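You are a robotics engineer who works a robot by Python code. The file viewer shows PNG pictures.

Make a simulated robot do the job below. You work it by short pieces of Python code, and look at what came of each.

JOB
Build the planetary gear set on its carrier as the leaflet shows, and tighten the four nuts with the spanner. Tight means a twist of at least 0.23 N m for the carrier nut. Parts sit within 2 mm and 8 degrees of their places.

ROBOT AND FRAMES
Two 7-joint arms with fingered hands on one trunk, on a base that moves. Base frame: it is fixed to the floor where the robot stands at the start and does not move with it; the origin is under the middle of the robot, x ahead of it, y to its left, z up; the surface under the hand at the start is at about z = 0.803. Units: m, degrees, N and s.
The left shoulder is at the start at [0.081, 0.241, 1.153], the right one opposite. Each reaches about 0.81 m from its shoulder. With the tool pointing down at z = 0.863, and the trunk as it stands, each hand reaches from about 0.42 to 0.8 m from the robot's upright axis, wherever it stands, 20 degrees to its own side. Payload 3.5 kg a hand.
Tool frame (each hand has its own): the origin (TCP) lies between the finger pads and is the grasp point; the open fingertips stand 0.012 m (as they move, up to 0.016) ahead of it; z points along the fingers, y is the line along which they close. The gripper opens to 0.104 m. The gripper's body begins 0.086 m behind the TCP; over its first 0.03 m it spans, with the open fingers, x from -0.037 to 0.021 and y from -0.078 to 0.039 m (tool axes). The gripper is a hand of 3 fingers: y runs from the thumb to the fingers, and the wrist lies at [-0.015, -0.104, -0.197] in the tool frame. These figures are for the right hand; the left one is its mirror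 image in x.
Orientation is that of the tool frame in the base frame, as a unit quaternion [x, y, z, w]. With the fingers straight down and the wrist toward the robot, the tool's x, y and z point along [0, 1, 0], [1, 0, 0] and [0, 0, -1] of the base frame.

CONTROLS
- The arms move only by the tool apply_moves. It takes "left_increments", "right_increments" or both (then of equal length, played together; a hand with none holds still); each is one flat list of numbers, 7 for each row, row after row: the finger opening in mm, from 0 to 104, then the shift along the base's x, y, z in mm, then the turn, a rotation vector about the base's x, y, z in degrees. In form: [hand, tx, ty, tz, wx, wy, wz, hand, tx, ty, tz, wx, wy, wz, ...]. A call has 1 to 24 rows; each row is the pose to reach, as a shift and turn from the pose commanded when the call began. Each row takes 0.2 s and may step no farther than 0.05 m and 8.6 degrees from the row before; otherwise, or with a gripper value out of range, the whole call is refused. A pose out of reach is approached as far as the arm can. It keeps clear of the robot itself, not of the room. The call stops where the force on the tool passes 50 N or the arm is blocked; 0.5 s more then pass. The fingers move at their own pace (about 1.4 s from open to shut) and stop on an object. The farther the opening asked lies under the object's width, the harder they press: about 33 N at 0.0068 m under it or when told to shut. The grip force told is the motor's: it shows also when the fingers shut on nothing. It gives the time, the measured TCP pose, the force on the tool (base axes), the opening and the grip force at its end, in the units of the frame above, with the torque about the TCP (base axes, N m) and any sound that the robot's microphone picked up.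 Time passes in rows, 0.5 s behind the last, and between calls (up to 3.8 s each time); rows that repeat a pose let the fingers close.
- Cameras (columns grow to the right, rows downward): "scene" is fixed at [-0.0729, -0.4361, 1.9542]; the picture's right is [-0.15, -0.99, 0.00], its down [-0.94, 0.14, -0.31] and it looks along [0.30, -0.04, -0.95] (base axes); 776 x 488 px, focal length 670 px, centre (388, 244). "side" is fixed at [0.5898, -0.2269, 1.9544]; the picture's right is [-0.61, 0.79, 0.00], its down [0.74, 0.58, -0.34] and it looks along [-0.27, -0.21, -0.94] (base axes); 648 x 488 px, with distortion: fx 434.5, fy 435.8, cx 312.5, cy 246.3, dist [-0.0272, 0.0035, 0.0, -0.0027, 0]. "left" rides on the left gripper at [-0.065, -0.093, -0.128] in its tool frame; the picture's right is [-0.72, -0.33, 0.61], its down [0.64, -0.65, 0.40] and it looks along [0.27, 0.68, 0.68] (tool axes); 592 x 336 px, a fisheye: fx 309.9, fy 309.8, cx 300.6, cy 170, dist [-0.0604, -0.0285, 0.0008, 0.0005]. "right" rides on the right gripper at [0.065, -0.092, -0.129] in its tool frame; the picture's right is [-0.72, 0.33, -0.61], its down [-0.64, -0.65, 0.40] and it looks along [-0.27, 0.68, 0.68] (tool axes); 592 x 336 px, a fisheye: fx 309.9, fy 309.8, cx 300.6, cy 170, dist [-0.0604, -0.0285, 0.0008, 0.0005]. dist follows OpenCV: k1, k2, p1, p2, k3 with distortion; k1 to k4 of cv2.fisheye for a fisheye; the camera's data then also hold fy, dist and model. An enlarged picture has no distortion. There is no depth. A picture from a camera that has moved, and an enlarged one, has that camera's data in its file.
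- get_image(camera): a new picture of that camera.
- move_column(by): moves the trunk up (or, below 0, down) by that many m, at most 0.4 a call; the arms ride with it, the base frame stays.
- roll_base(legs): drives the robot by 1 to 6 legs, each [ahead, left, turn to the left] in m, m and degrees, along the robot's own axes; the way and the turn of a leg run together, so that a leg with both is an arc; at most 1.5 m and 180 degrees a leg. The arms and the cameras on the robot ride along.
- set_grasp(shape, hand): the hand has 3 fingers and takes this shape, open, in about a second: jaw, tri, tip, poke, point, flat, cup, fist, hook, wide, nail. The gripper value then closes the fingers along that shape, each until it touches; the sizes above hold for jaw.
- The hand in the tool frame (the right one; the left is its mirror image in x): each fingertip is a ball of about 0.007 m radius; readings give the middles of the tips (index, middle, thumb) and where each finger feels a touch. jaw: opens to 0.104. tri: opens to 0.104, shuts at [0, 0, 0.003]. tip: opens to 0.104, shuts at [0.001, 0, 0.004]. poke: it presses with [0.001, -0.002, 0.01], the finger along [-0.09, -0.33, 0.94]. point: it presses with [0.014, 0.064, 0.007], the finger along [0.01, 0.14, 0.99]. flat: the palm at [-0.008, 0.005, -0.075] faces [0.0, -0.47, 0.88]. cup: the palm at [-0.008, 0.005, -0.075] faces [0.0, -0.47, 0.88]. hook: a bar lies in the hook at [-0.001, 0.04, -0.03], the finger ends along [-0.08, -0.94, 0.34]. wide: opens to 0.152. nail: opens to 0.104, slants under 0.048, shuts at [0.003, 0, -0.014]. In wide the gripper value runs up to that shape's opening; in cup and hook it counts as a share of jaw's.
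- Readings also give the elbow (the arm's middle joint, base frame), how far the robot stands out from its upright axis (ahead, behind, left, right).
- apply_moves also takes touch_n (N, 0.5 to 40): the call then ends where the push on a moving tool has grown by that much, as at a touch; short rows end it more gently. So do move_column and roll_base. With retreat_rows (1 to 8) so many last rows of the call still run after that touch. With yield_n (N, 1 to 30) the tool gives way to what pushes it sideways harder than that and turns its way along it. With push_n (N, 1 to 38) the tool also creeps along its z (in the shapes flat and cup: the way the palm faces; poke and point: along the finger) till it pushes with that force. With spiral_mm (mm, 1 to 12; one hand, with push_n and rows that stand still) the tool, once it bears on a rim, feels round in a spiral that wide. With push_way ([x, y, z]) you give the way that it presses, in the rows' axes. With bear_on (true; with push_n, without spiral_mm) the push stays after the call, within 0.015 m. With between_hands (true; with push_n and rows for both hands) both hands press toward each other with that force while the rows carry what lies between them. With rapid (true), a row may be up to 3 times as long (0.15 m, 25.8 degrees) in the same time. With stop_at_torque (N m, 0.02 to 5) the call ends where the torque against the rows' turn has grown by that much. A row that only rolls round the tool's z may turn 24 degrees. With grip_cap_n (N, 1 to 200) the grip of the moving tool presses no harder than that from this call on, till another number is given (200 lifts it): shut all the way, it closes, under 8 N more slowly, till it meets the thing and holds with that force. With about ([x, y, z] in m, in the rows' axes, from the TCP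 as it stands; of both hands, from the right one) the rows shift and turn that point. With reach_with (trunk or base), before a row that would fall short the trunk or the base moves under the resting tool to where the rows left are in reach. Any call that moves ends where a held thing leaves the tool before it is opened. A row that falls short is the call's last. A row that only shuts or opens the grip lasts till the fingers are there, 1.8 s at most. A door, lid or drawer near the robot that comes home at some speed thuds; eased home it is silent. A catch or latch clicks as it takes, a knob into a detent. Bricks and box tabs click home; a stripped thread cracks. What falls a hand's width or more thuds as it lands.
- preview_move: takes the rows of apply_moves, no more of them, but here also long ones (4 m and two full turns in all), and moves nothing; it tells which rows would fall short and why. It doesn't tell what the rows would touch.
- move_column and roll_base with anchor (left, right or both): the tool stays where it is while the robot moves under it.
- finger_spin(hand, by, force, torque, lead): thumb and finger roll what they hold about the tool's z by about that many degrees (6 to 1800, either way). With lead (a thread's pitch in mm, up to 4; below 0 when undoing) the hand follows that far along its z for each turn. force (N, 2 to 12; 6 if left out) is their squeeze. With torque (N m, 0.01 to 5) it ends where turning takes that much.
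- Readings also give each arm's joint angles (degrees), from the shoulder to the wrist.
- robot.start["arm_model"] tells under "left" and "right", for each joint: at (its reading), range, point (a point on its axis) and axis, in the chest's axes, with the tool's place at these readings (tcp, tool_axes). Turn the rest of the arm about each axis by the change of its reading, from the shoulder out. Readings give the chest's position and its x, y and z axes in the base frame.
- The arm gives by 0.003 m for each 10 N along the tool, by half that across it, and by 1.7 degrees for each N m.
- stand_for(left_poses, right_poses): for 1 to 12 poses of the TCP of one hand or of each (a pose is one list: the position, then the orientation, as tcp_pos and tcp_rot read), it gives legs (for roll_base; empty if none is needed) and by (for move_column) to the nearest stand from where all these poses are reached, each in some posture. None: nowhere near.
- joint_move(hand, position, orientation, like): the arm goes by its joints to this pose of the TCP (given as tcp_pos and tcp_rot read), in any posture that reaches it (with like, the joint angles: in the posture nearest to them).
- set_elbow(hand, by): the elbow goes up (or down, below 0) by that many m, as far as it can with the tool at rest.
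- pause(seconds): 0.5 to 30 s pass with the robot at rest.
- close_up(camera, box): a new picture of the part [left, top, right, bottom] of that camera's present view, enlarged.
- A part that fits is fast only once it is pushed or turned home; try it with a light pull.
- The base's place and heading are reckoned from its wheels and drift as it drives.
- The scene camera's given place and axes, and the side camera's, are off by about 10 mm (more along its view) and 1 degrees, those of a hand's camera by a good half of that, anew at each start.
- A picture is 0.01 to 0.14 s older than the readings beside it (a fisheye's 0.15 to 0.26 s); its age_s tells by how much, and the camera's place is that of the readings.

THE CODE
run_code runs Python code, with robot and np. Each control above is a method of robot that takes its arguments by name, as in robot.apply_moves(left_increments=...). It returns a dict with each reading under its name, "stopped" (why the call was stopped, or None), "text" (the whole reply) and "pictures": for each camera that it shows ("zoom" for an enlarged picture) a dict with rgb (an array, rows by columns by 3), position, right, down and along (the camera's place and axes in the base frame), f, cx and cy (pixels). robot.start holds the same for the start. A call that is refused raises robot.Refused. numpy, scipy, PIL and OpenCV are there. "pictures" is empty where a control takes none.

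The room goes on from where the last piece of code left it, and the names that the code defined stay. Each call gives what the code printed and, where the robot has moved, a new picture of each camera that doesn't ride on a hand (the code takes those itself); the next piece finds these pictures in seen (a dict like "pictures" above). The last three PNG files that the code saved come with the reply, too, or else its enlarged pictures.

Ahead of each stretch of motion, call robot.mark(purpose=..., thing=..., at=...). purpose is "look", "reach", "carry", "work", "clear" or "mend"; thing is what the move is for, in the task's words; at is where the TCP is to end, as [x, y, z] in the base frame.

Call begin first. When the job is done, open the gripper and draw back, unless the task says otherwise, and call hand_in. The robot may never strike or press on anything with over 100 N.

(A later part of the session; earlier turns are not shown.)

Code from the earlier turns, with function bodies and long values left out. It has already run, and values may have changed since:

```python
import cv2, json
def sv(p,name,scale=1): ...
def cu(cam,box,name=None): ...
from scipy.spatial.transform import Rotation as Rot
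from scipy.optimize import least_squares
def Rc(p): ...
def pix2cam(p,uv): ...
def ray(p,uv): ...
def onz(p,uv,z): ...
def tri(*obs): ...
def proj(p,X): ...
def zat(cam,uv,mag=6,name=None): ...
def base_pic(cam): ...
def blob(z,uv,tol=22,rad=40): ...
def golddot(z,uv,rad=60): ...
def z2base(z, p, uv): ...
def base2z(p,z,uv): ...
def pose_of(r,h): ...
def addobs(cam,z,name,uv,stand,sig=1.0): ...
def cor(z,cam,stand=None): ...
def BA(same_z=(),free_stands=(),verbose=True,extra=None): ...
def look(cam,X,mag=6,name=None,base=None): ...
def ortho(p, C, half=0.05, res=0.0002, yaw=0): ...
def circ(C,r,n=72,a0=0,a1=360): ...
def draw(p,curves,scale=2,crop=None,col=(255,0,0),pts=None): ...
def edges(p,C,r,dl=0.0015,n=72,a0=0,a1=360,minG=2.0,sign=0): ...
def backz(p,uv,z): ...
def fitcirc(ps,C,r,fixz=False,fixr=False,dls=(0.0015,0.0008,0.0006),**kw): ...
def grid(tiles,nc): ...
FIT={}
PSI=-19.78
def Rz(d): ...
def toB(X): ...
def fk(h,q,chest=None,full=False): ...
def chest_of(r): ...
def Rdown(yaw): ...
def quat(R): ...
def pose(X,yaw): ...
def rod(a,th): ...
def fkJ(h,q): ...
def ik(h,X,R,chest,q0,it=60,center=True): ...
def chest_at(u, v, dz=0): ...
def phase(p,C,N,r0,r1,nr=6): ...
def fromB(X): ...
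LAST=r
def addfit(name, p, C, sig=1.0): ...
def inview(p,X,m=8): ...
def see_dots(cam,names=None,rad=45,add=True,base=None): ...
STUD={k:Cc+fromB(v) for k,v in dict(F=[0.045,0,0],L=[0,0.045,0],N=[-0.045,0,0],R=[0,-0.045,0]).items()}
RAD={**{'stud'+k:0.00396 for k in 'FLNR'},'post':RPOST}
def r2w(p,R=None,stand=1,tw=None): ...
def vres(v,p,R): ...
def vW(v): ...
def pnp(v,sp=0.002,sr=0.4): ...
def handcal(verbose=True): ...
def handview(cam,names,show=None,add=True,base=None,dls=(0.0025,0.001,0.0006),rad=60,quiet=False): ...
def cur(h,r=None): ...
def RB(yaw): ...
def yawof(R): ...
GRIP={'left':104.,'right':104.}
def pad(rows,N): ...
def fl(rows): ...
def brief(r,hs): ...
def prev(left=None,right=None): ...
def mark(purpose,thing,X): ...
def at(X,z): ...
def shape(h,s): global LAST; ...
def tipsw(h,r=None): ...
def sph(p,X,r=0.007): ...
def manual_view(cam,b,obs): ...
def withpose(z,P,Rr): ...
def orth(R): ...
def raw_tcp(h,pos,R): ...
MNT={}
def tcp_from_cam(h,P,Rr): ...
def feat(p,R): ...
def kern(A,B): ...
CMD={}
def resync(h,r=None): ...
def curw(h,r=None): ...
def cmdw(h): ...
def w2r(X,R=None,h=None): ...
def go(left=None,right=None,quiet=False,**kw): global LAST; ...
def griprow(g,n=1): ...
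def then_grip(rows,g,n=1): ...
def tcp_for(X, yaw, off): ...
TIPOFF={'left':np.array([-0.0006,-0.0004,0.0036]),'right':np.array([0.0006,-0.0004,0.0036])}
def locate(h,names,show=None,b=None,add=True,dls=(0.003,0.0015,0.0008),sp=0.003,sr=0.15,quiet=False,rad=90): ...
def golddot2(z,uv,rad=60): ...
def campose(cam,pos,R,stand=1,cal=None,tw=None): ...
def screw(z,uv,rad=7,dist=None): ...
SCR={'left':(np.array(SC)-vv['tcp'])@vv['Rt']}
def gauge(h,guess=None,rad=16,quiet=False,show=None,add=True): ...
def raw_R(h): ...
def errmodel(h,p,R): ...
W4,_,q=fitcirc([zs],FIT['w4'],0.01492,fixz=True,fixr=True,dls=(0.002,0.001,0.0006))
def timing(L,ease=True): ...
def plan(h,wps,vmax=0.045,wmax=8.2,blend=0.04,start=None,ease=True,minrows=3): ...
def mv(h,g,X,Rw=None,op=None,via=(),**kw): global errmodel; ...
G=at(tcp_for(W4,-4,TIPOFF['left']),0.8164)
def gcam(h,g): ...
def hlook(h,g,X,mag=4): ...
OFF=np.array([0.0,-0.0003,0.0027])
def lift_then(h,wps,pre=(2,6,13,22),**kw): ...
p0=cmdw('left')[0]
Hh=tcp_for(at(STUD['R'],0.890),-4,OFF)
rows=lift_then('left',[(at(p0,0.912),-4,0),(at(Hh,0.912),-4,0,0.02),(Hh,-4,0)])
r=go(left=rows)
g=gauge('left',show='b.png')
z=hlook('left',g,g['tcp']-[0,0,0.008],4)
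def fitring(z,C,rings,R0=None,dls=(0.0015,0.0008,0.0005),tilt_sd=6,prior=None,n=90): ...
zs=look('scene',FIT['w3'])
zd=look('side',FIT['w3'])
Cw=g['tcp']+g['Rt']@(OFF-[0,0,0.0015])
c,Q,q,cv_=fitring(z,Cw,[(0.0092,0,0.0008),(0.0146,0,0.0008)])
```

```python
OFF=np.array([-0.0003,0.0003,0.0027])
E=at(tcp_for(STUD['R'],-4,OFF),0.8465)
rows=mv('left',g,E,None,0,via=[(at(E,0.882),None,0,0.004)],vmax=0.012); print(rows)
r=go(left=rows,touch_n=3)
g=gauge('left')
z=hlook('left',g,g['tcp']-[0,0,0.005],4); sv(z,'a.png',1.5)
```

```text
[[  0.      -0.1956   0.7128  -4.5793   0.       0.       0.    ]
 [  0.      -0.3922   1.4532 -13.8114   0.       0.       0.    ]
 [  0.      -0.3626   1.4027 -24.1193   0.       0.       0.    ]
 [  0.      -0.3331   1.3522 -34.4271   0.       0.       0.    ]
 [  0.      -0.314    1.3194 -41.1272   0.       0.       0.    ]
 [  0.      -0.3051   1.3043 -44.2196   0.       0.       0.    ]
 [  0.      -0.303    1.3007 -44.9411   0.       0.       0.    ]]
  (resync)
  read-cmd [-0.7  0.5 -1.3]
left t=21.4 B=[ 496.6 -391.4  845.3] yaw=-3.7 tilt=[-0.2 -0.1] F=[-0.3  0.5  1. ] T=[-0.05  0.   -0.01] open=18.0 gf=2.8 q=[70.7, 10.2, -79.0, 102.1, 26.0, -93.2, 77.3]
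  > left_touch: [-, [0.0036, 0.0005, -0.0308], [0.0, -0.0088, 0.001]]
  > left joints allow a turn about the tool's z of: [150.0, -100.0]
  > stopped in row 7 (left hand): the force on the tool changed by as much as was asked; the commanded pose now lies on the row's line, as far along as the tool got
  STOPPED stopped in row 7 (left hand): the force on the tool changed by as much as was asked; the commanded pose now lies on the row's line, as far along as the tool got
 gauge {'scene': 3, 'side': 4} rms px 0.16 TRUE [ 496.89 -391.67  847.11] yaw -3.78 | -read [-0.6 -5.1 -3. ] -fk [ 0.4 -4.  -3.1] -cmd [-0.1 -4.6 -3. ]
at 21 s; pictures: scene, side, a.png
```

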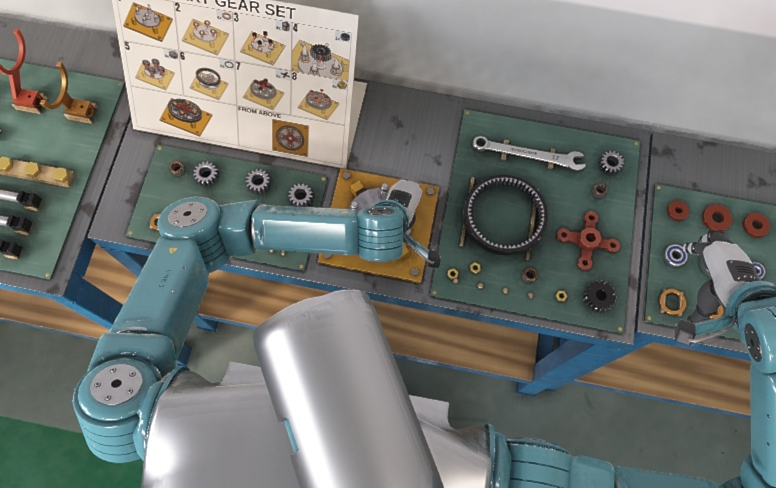

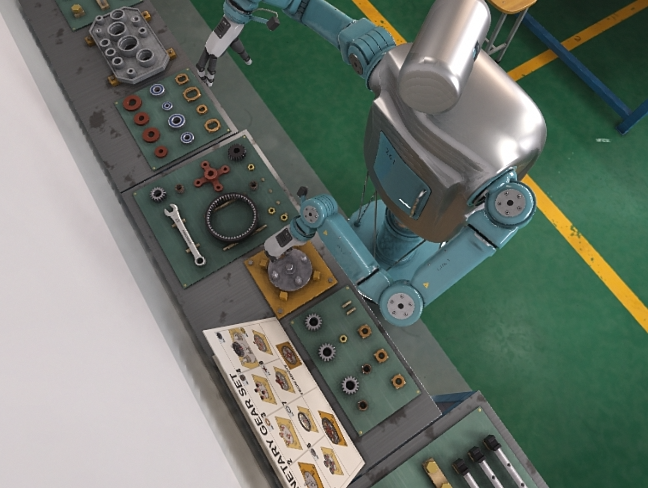

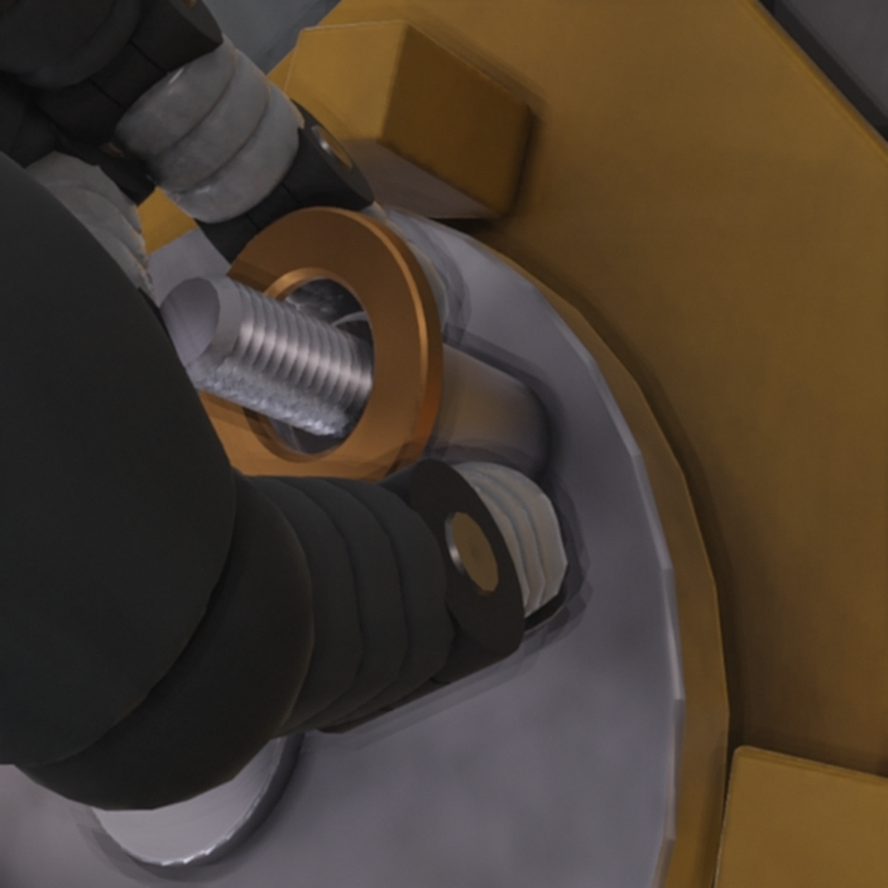

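```python
print(LAST['left_fingertips'])
X=at(STUD['R'],0.858)
z=hlook('left',g,X,6)
sv(draw(z,[circ(at(STUD['R'],0.8793),0.004,24),circ(at(STUD['R'],0.857),0.008,36),circ(at(STUD['R'],0.833),0.008,36)],1.5),'a.png')
zd=look('side',X); sv(draw(zd,[circ(at(STUD['R'],0.857),0.008,36)],5,(X,400)),'b.png')
# pin profile from a neighbouring stud
zn=hlook('left',g,at(STUD['N'],0.857),6); sv(draw(zn,[circ(at(STUD['N'],0.8793),0.004,24),circ(at(STUD['N'],0.857),0.008,36),circ(at(STUD['N'],0.833),0.008,36)],1.5),'c.png')
```

```text
[[-0.0002, 0.0137, 0.0033], [0.0088, -0.0027, -0.0553], [0.0001, -0.0147, 0.0032]]
at 21 s; pictures: a.png, b.png, c.png
```

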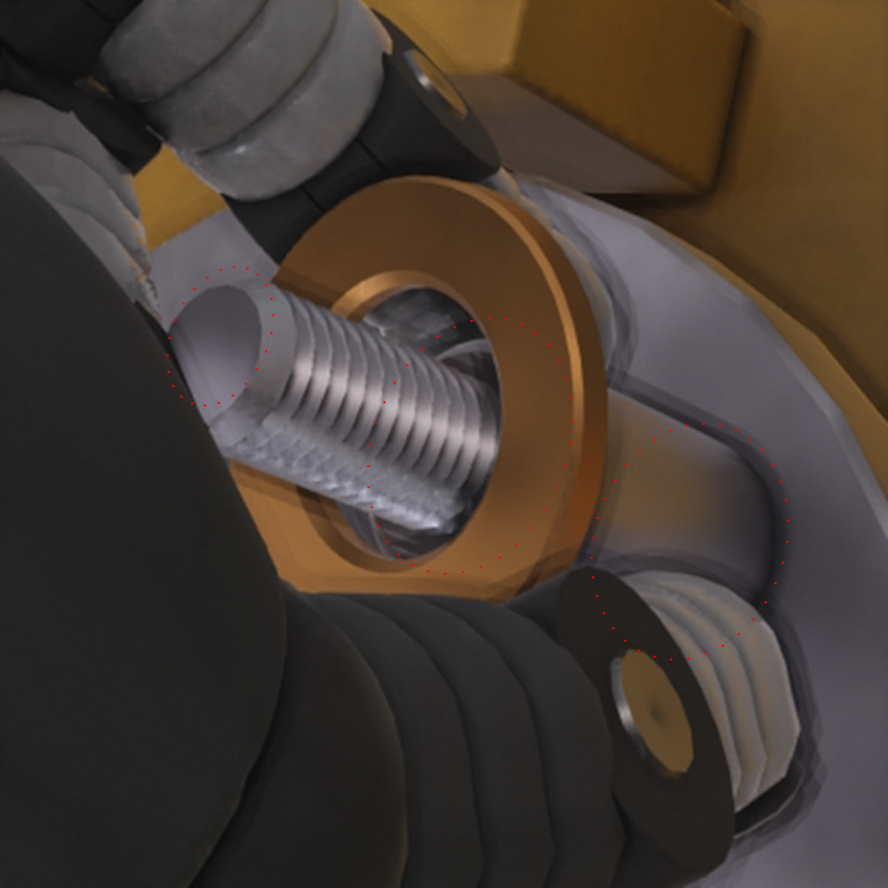

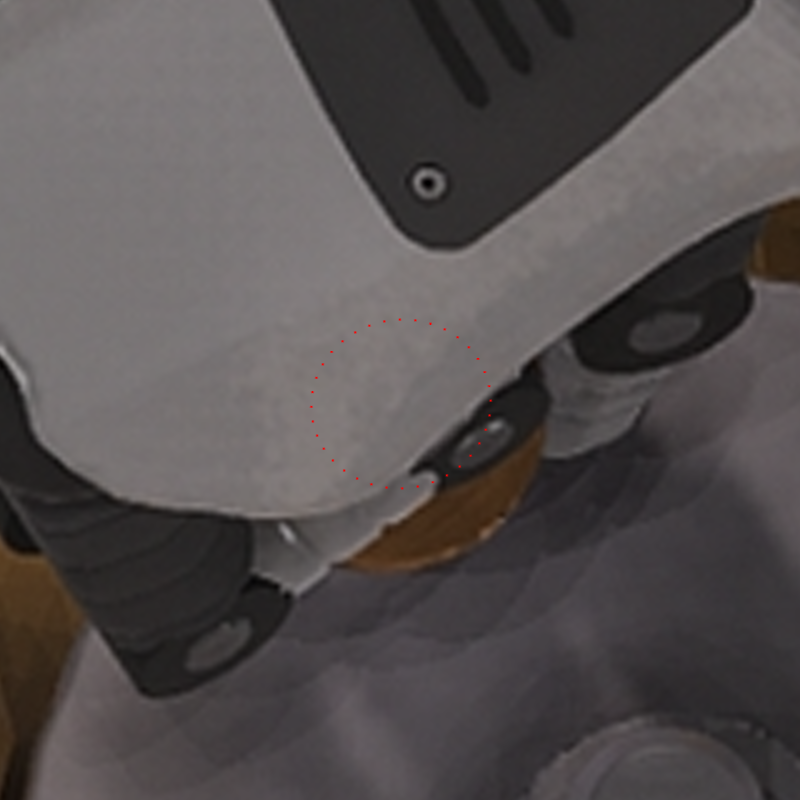

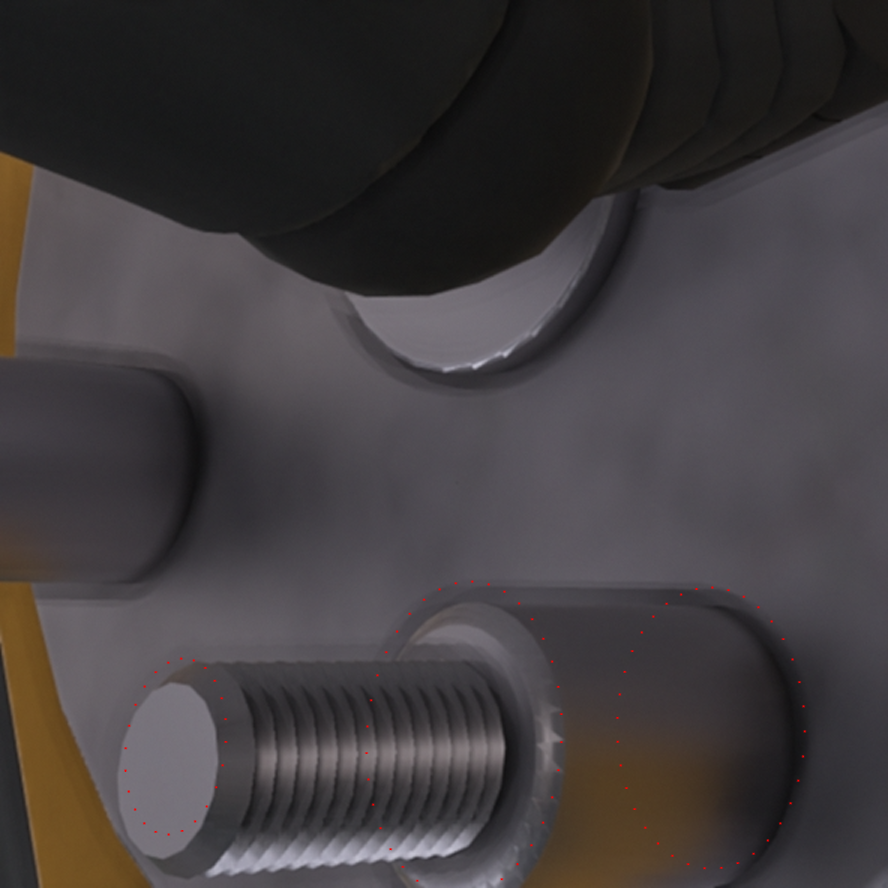

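```python
mark('mend','washer',g['tcp']+[0,0,0.012])
rows=np.array([[21,0,0,1,0,0,0],[26,0,0,2.5,0,0,0],[31,0,0,4,0,0,0],[33,0,0,7,0,0,0],[33,0,0,10,0,0,0],[33,0,0,12,0,0,0],[33,0,0,12.5,0,0,0]],float)
r=go(left=rows); print(r['left_fingertips'])
g=gauge('left')
z=hlook('left',g,at(STUD['R'],0.85),4.5); sv(z,'a.png',1.5)
sv(base_pic('left'),'b.png',2)
```

```text
read-cmd [ 0.9  0.6 -0.2]
left t=23.0 B=[ 497.5 -391.2  858.6] yaw=-3.7 tilt=[-0.2 -0.1] F=[-1.  -0.7 -0.4] T=[ 0.04  0.   -0.02] open=36.2 gf=0.1 q=[71.6, 10.0, -77.8, 103.0, 27.0, -94.8, 76.8]
  > left joints allow a turn about the tool's z of: [160.0, -100.0]
[[-0.0002, 0.0245, 0.0032], [0.0095, -0.0041, -0.0484], [0.0008, -0.0246, 0.0031]]
 gauge {'scene': 3, 'side': 4} rms px 0.23 TRUE [ 497.07 -391.47  859.41] yaw -3.82 | -read [-0.8 -4.9 -3. ] -fk [ 0.5 -3.5 -3.8] -cmd [ 0.1 -4.4 -3.2]
at 23 s; pictures: scene, side, a.png, b.png
```

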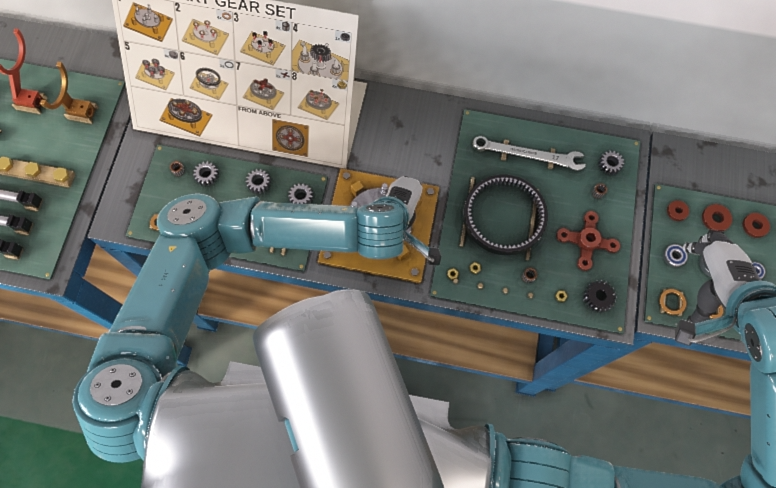

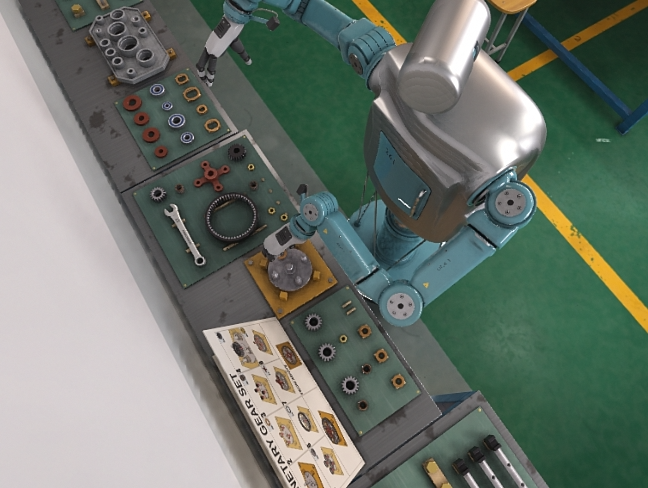

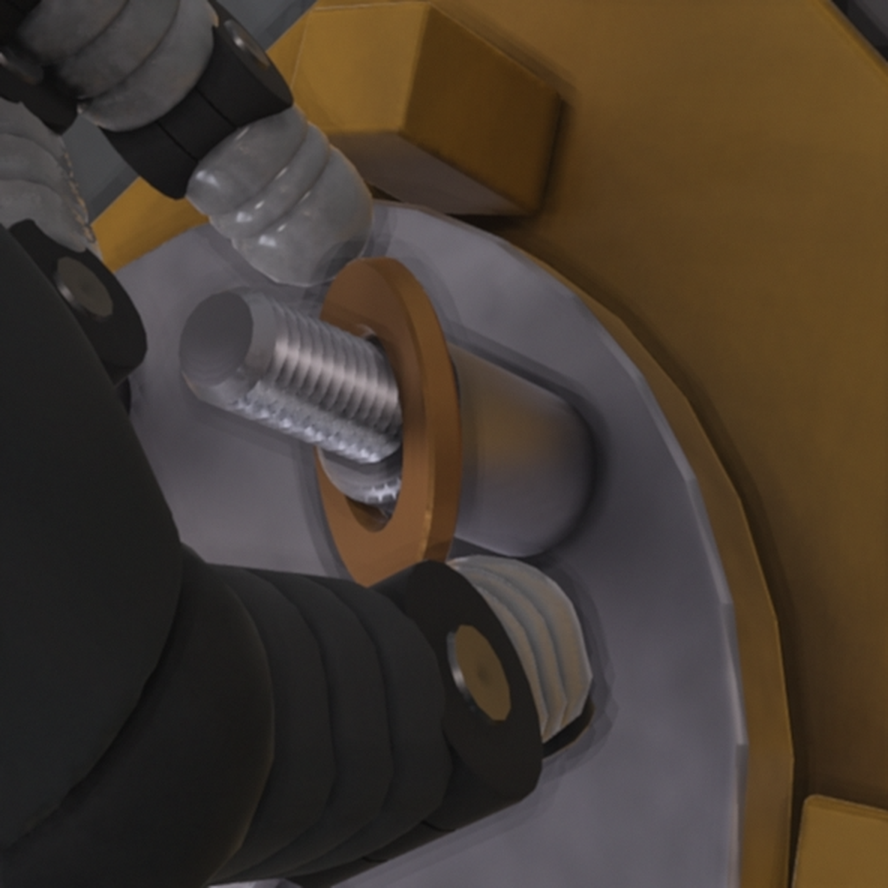

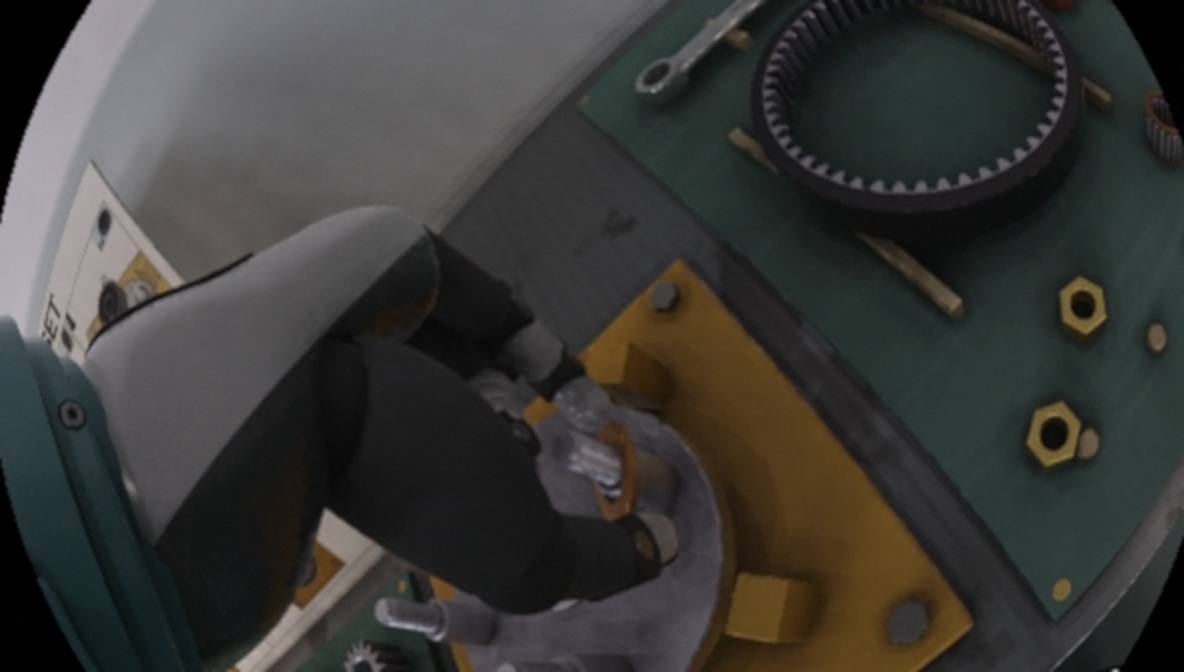

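```python
for n,r_ in(('n2',0.00525),('n3',0.00525),('n1',0.00525),('n4',0.00525)): RAD[n]=r_
_campose=campose
def locate_g(h,g,names,**kw):
    global campose
    campose=lambda cam,pos,R,stand=1,cal=None,tw=None: gcam(h,g) if cam==h else _campose(cam,pos,R)
    try: return locate(h,names,**kw)
    finally: campose=_campose
vv=locate_g('left',g,['Rnl','Rfl','studR','studL','studN','n2','n3','Lfr'],show='c.png',add=False,sr=0.3)
print('cam minus gauge',toB(vv['tcp']-g['tcp'])*1e3, np.degrees(Rot.from_matrix(vv['Rt']@g['Rt'].T).as_rotvec()))
X=at(STUD['R'],0.856)
z=withpose(look('left',X,6,base=base_pic('left')),vv['P'],vv['Rr'])
sv(draw(z,[circ(at(STUD['R'],0.8793),0.004,24),circ(at(STUD['R'],0.857),0.008,36),circ(at(STUD['R'],0.833),0.008,36)],1.5),'a.png')
zd=look('side',X); sv(draw(zd,[circ(at(STUD['R'],0.857),0.008,36)],5,(X,400)),'b.png')
```

```text
Rnl1.17 Rfl1.07 studR(72, 0.029, 0.9) studL(71, 0.036, 0.93) n2(72, 0.036, 1.0) n3(72, 0.029, 1.0) Lfr1.18
 res [0.04 0.17 0.09 0.08 0.09 0.12 0.08] dr [ 0.09 -0.05 -0.27]
 TRUE tcp [ 496.9  -392.39  858.38] yaw -4.09 | true-read [-1.  -5.9 -4. ] true-cam [-0.1 -6.  -6.4] true-fk [ 0.3 -4.4 -4.8] true-cmd [-0.1 -5.3 -4.3]
cam minus gauge [-0.1719 -0.9278 -1.039 ] [ 0.0864 -0.0504 -0.2676]
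at 23 s; pictures: c.png, a.png, b.png
```

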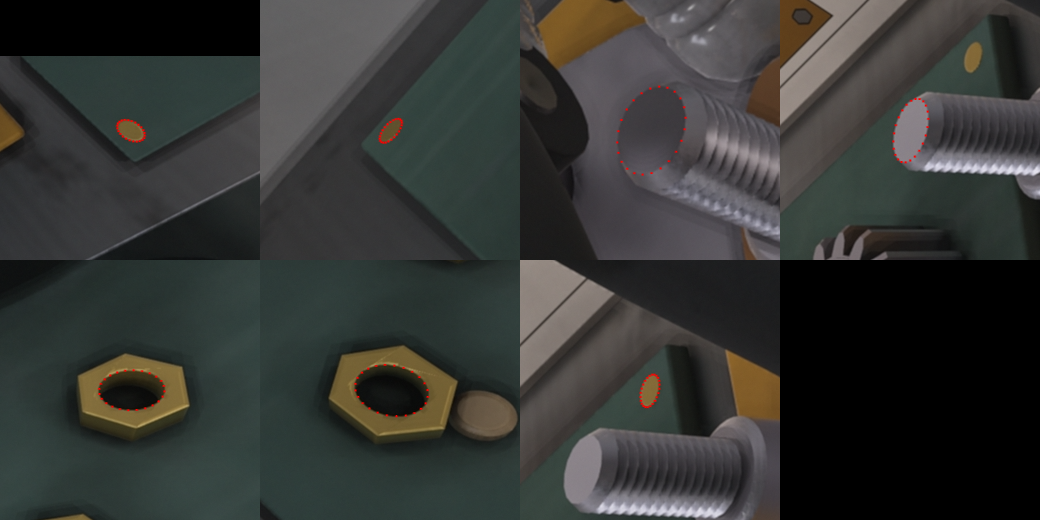

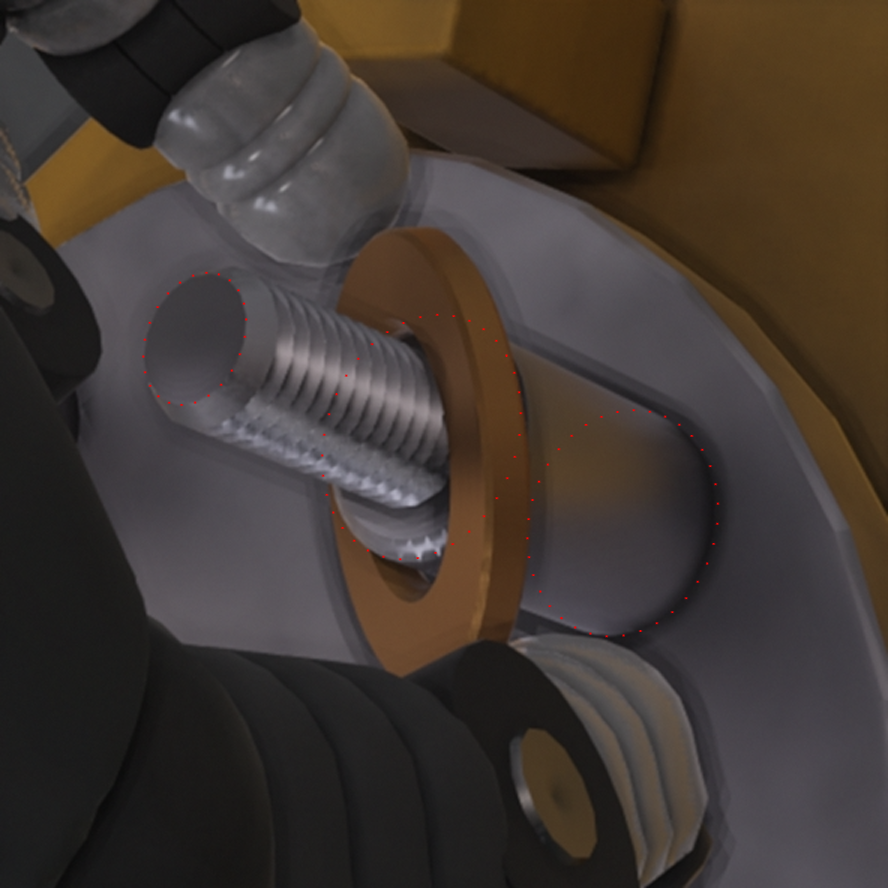

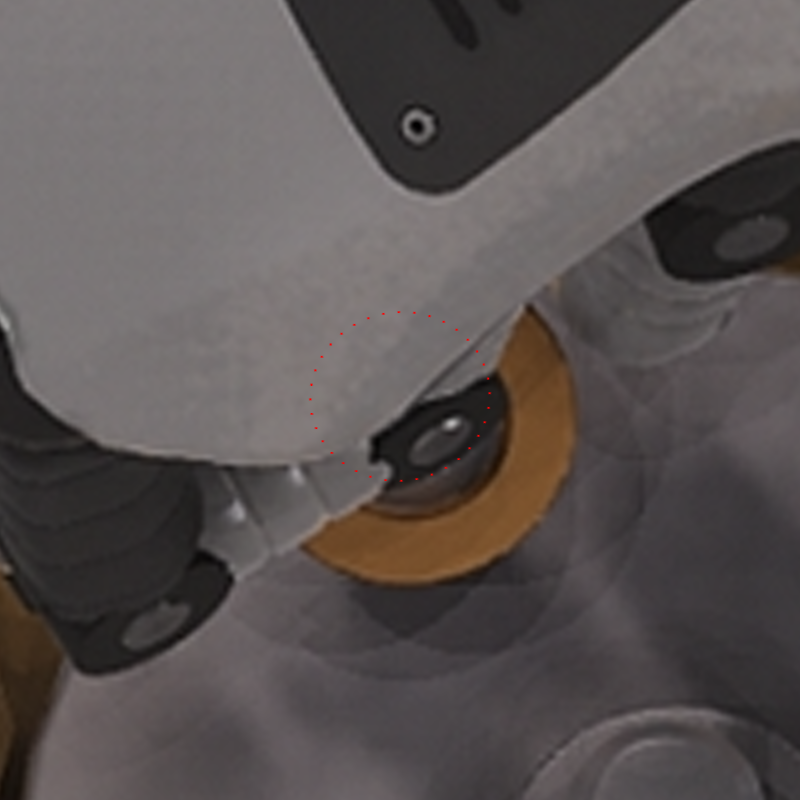

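```python
def crop2pix(p,X,scale,h,uv):
    c=((proj(p,X)[0]+0.5)*scale).astype(int); return (np.array(uv,float)-h+c+0.5)/scale-0.5
eL=np.array([(400,229),(370,240),(345,285),(333,500),(345,580),(385,665),(478,620),(487,560),(483,450),(466,330),(437,255)])/1.5
eD=crop2pix(zd,X,5,400,[(305,547),(400,585),(480,568),(545,515),(575,420),(560,350),(530,305)])
def fit_tilt(views,C,r):
    def f(x):
        n=Rot.from_rotvec([x[3],x[4],0]).as_matrix()[:,2]; res=[]
        for p,e in views:
            d=pix2cam(p,e)@Rc(p).T; o=np.array(p['position']); t=((x[:3]-o)@n)/(d@n)
            res+=list((np.linalg.norm(o+d*t[:,None]-x[:3],axis=1)-r)*np.abs(d@n)*1e3)
        return np.array(res)
    s=least_squares(f,np.r_[C,Rz(PSI)[:2,:2]@np.array([-0.4,0])],x_scale=[1e-3]*3+[.02]*2); 
    return s.x[:3],Rot.from_rotvec([s.x[3],s.x[4],0]).as_matrix(),np.round(s.fun,2)
c,Q,res=fit_tilt([(z,eL),(zd,eD)],X,0.0147); print(toB(c-at(STUD['R'],0))*1e3,toB(Q[:,2]),np.degrees(np.arccos(Q[2,2])),res)
WT=(c,Q)
# tie the screws to the hand camera again, with this well-conditioned view
SCRw=g['tcp']+SCR['left']@g['Rt'].T
print((SCRw-vv['tcp'])@vv['Rt']-SCR['left'])
print('rot of reading vs cam',np.degrees(Rot.from_matrix(vv['Rt']@cur('left')[1].T).as_rotvec()),np.degrees(Rot.from_matrix(vv['Rt']@raw_tcp('left',vv['pos'],vv['R'])[1].T).as_rotvec()))
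```

```text
[  0.2395   2.5314 855.6921] [0.1261 0.569  0.8126] 35.650852708817325 [ 0.14  0.13  0.11 -0.1   0.06 -0.14  0.07  0.03 -0.22  0.07  0.26 -0.06  0.14  0.09  0.11 -0.09 -0.01  0.24]
[[ 0.0011  0.     -0.001 ]
 [ 0.0011  0.0001 -0.001 ]
 [ 0.0011  0.0002 -0.0011]
 [ 0.0011  0.     -0.001 ]]
rot of reading vs cam [ 0.0704 -0.0388 -0.3561] [ 0.1703 -0.0716 -0.1201]
at 23 s; pictures: none, as the robot has not moved
```

```python
Rt=orth(g['Rt']); MNT['left']=[Rt.T@(vv['P']-g['tcp']),Rt.T@vv['Rr']]; print(MNT['left'][0])
cm=WT[0]-0.0015*WT[1][:,2]
G=tcp_for(cm,-4,[-0.0004,-0.0002,0.0026])
mark('mend','washer',G)
d1=(G-g['tcp'])*1e3; d2=d1+(at(STUD['R'],cm[2]+0.003)-cm)*1e3; print(toB(d1),toB(d2))
rows=np.array([[33,*(d1*0.8),0,0,0],[33,*d1,0,0,0],[0,*d1,0,0,0],[0,*(d1+(d2-d1)*[0.2,0.2,0.4]),0,0,0],[0,*(d1+(d2-d1)*[0.6,0.6,0.8]),0,0,0],[0,*(d1+(d2-d1)*0.95),0,0,0],[0,*d2,0,0,0]])
r=go(left=rows,grip_cap_n=4); print(r['left_fingertips'])
g=gauge('left')
X=at(STUD['R'],0.858)
z=hlook('left',g,X,6)
sv(draw(z,[circ(at(STUD['R'],0.8793),0.004,24),circ(at(STUD['R'],0.833),0.008,36)],1.5),'a.png')
zd=look('side',X); sv(draw(zd,[circ(at(STUD['R'],0.857),0.008,36)],5,(X,400)),'b.png')
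```

```text
[-0.0676 -0.0912 -0.132 ]
[ 0.7826  1.2978 -2.3413] [ 0.7322 -0.38    0.6587]
  read-cmd [ 0.  -0.7  1.2]
left t=25.6 B=[ 497.5 -392.8  860.9] yaw=-3.7 tilt=[-0.2 -0.1] F=[-0.5  0.1 -0.5] T=[ 0.   -0.01 -0.01] open=25.6 gf=2.6 q=[71.7, 9.8, -77.6, 102.8, 27.1, -95.0, 76.7]
  > left_touch: [[0.0013, 0.0148, 0.0046], -, [0.0008, -0.0147, 0.0039]]
  > left joints allow a turn about the tool's z of: [150.0, -100.0]
[[0.0006, 0.0201, 0.0047], [0.0091, -0.0044, -0.0547], [0.0003, -0.0209, 0.0024]]
 gauge {'scene': 3, 'side': 4} rms px 0.16 TRUE [ 497.8  -392.47  861.27] yaw -3.77 | -read [ 0.1 -4.3 -3.2] -fk [ 0.6 -4.1 -3.3] -cmd [ 0.1 -5.  -2. ]
at 26 s; pictures: scene, side, a.png, b.png
```

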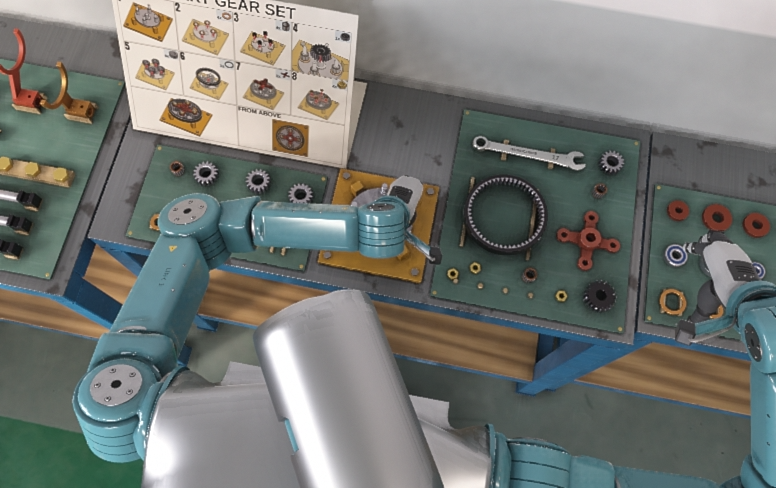

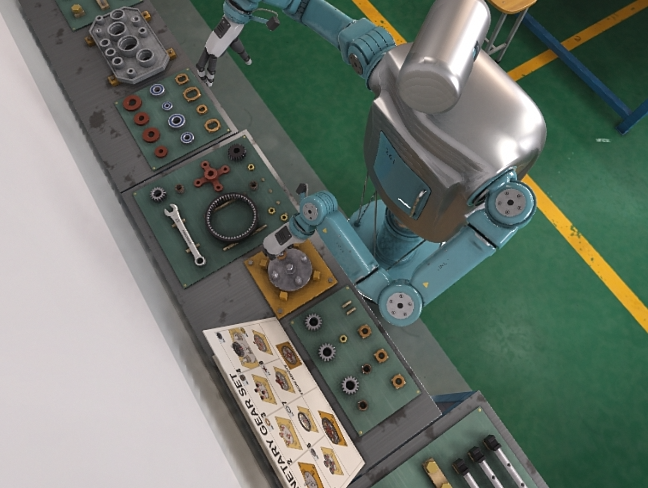

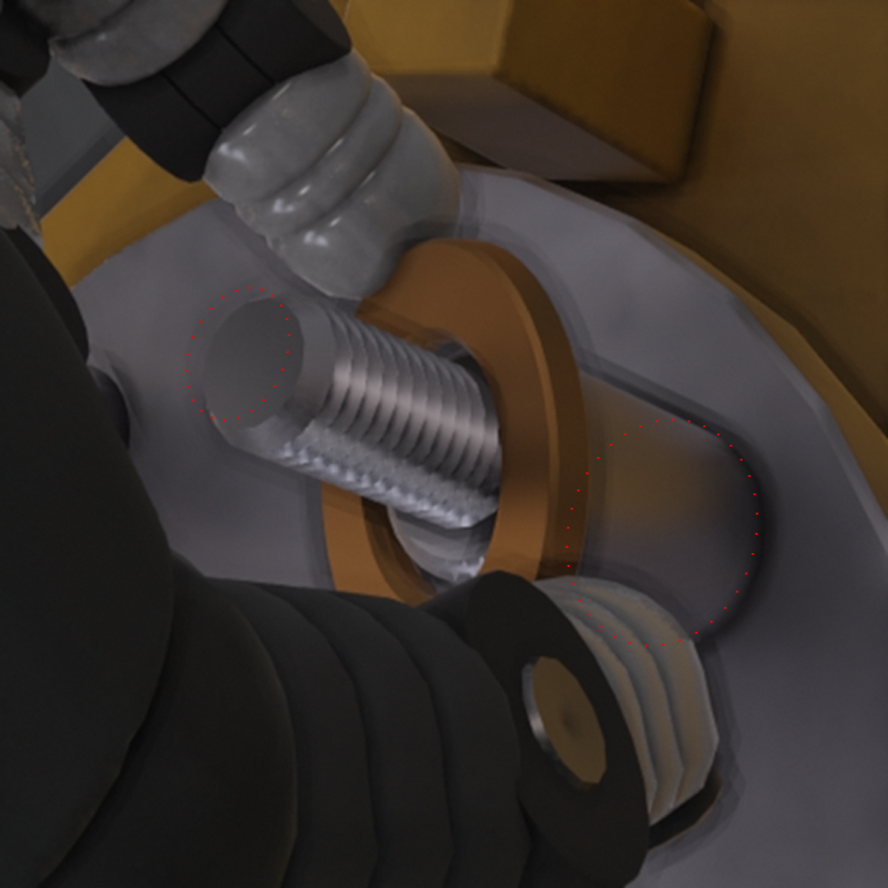

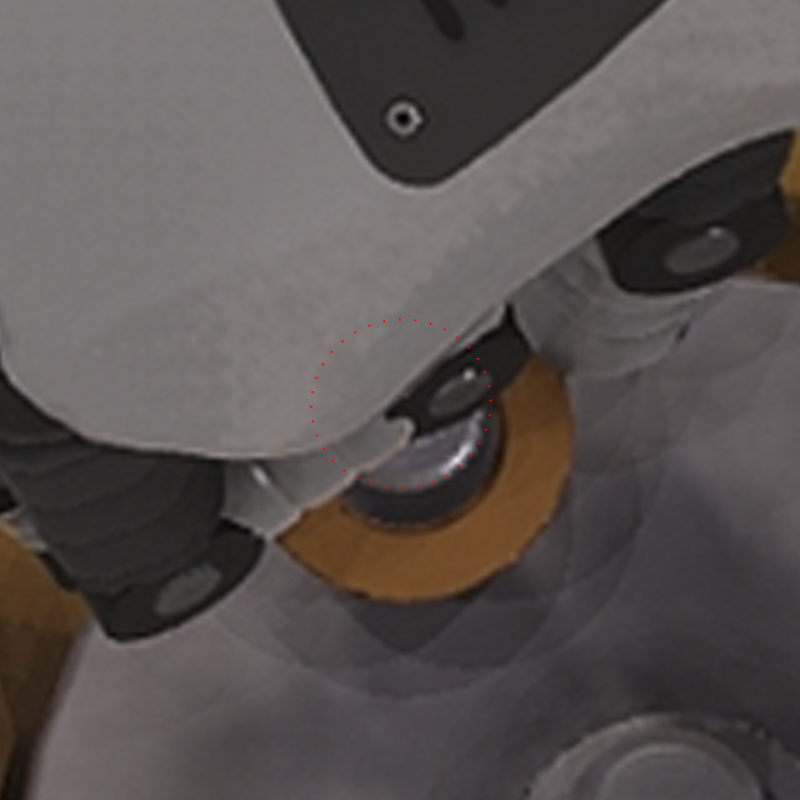

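```python
vv=locate_g('left',g,['Rnl','Rfl','studR','studL','studN','n2','n3','Lfr'],add=False,sr=0.3)
print('cam minus gauge',toB(vv['tcp']-g['tcp'])*1e3, np.degrees(Rot.from_matrix(vv['Rt']@g['Rt'].T).as_rotvec()))
z=withpose(z,vv['P'],vv['Rr'])
eL=np.array([(440,240),(400,262),(365,298),(322,490),(326,560),(333,590),(541,560),(548,480),(542,390),(520,300),(485,255)])/1.5
eD=crop2pix(zd,X,5,400,[(278,540),(330,582),(410,602),(480,584),(545,520),(573,440),(565,385)])
c,Q,res=fit_tilt([(z,eL),(zd,eD)],X,0.0147); print(toB(c-at(STUD['R'],0))*1e3,toB(Q[:,2]),np.degrees(np.arccos(Q[2,2])),res)
print('mid',toB(c-0.0015*Q[:,2]-at(STUD['R'],0))*1e3)
```

```text
Rnl1.2 Rfl1.07 studR(72, 0.042, 0.93) studL(71, 0.031, 0.94) n2(72, 0.03, 1.0) n3(72, 0.032, 1.0) Lfr1.15
 res [0.05 0.17 0.09 0.07 0.08 0.12 0.12] dr [-0.    0.02 -0.03]
 TRUE tcp [ 498.45 -392.27  862.16] yaw -3.81 | true-read [ 0.7 -4.1 -2.3] true-cam [ 0.6 -5.2 -3.5] true-fk [ 1.2 -3.9 -2.4] true-cmd [ 0.7 -4.8 -1.2]
cam minus gauge [0.6502 0.1927 0.8917] [-0.0001  0.0232 -0.0342]
[  1.2278   3.1381 857.5369] [0.0954 0.3946 0.9139] 23.95241584466573 [ 0.12 -0.07  0.12 -0.07  0.04 -0.    0.13 -0.09 -0.15  0.16  0.14  0.   -0.02  0.14  0.09 -0.21  0.15  0.12]
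mid [  1.0848   2.5461 856.1661]
at 26 s; pictures: 260_zoom.png, 261_zoom.png, 262_zoom.png
```

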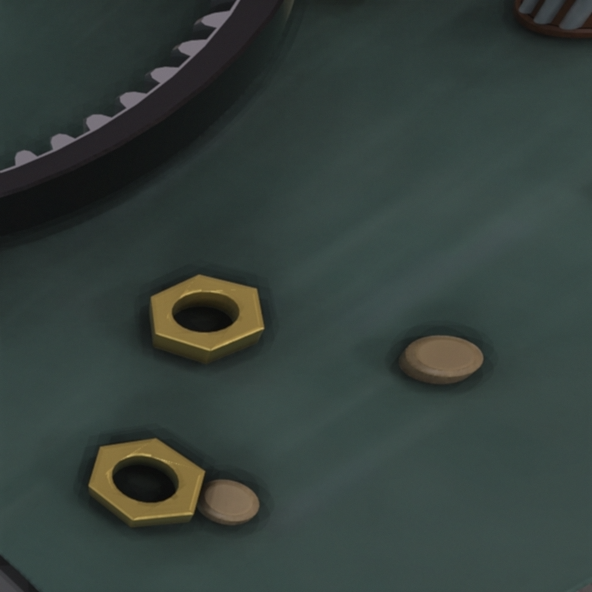

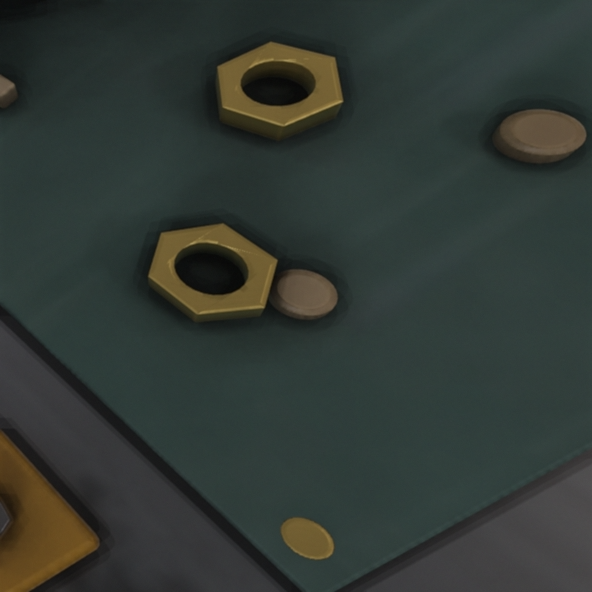

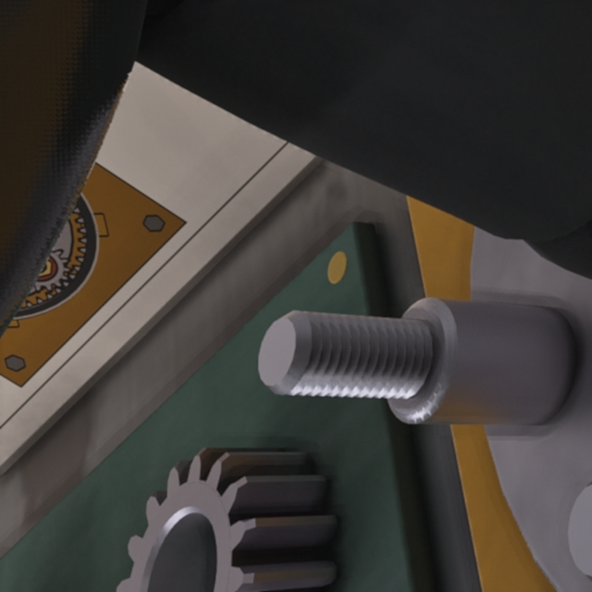

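```python
MNT['left'][0]=MNT['left'][0]+g['Rt'].T@(fromB([0.00065,0.0002,0.0009]))
def small(h,dB,op=None,n=3,rot=None,still=1):
    d=fromB(np.array(dB,float)); fr={2:[0.7,1],3:[0.45,0.88,1],4:[0.3,0.65,0.92,1],5:[0.2,0.48,0.76,0.94,1]}[n]+[1]*still
    w=np.zeros(3) if rot is None else np.array(rot,float)
    return np.array([[GRIP[h] if op is None else op,*(d*f),*(w*f)] for f in fr])
r=go(left=small('left',[-1.1,-2.5,0.0],n=4)); print(r['left_fingertips'])
g=gauge('left')
vv=locate_g('left',g,['Rnl','Rfl','studR','studL','n2','n3','Lfr'],add=False,sr=0.3)
print('cam minus gauge',toB(vv['tcp']-g['tcp'])*1e3)
z=withpose(look('left',X,6,base=vv['base']),vv['P'],vv['Rr'])
sv(draw(z,[circ(at(STUD['R'],0.8793),0.004,24),circ(at(STUD['R'],0.833),0.008,36)],1.5),'a.png')
zd=look('side',X); sv(draw(zd,[circ(at(STUD['R'],0.857),0.008,36)],5,(X,400)),'b.png')
```

```text
read-cmd [-0.9 -0.9  1.5]
left t=26.8 B=[ 495.6 -395.6  861.6] yaw=-3.7 tilt=[-0.2 -0.1] F=[ 0.6 -1.3  0.8] T=[ 0.01 -0.02  0.02] open=26.4 gf=3.1 q=[71.7, 9.3, -77.7, 102.7, 27.0, -95.3, 76.9]
  > left_touch: [[0.0012, 0.0141, 0.0041], -, [0.0023, -0.0138, 0.0035]]
  > left joints allow a turn about the tool's z of: [150.0, -100.0]
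[[-0.0011, 0.019, 0.0037], [0.0091, -0.0044, -0.0547], [-0.0005, -0.0187, 0.0033]]
 gauge {'scene': 4, 'side': 4} rms px 0.56 TRUE [ 496.1  -395.3   861.47] yaw -3.74 | -read [ 0.4 -4.4 -3.3] -fk [ 0.6 -3.9 -3.4] -cmd [-0.5 -5.3 -1.8]
Rnl1.17 Rfl1.08 studR(72, 0.041, 0.81) studL(72, 0.035, 0.94) n2(72, 0.037, 1.0) n3(72, 0.034, 1.0) Lfr1.17
 res [0.03 0.13 0.06 0.06 0.06 0.1  0.07] dr [ 0.01  0.05 -0.08]
 TRUE tcp [ 496.26 -395.02  861.41] yaw -3.82 | true-read [ 0.5 -4.1 -3.4] true-cam [ 0.8 -4.1 -5.9] true-fk [ 0.8 -3.7 -3.5] true-cmd [-0.4 -5.  -1.9]
cam minus gauge [ 0.1665  0.2769 -0.0542]
at 27 s; pictures: scene, side, a.png, b.png
```

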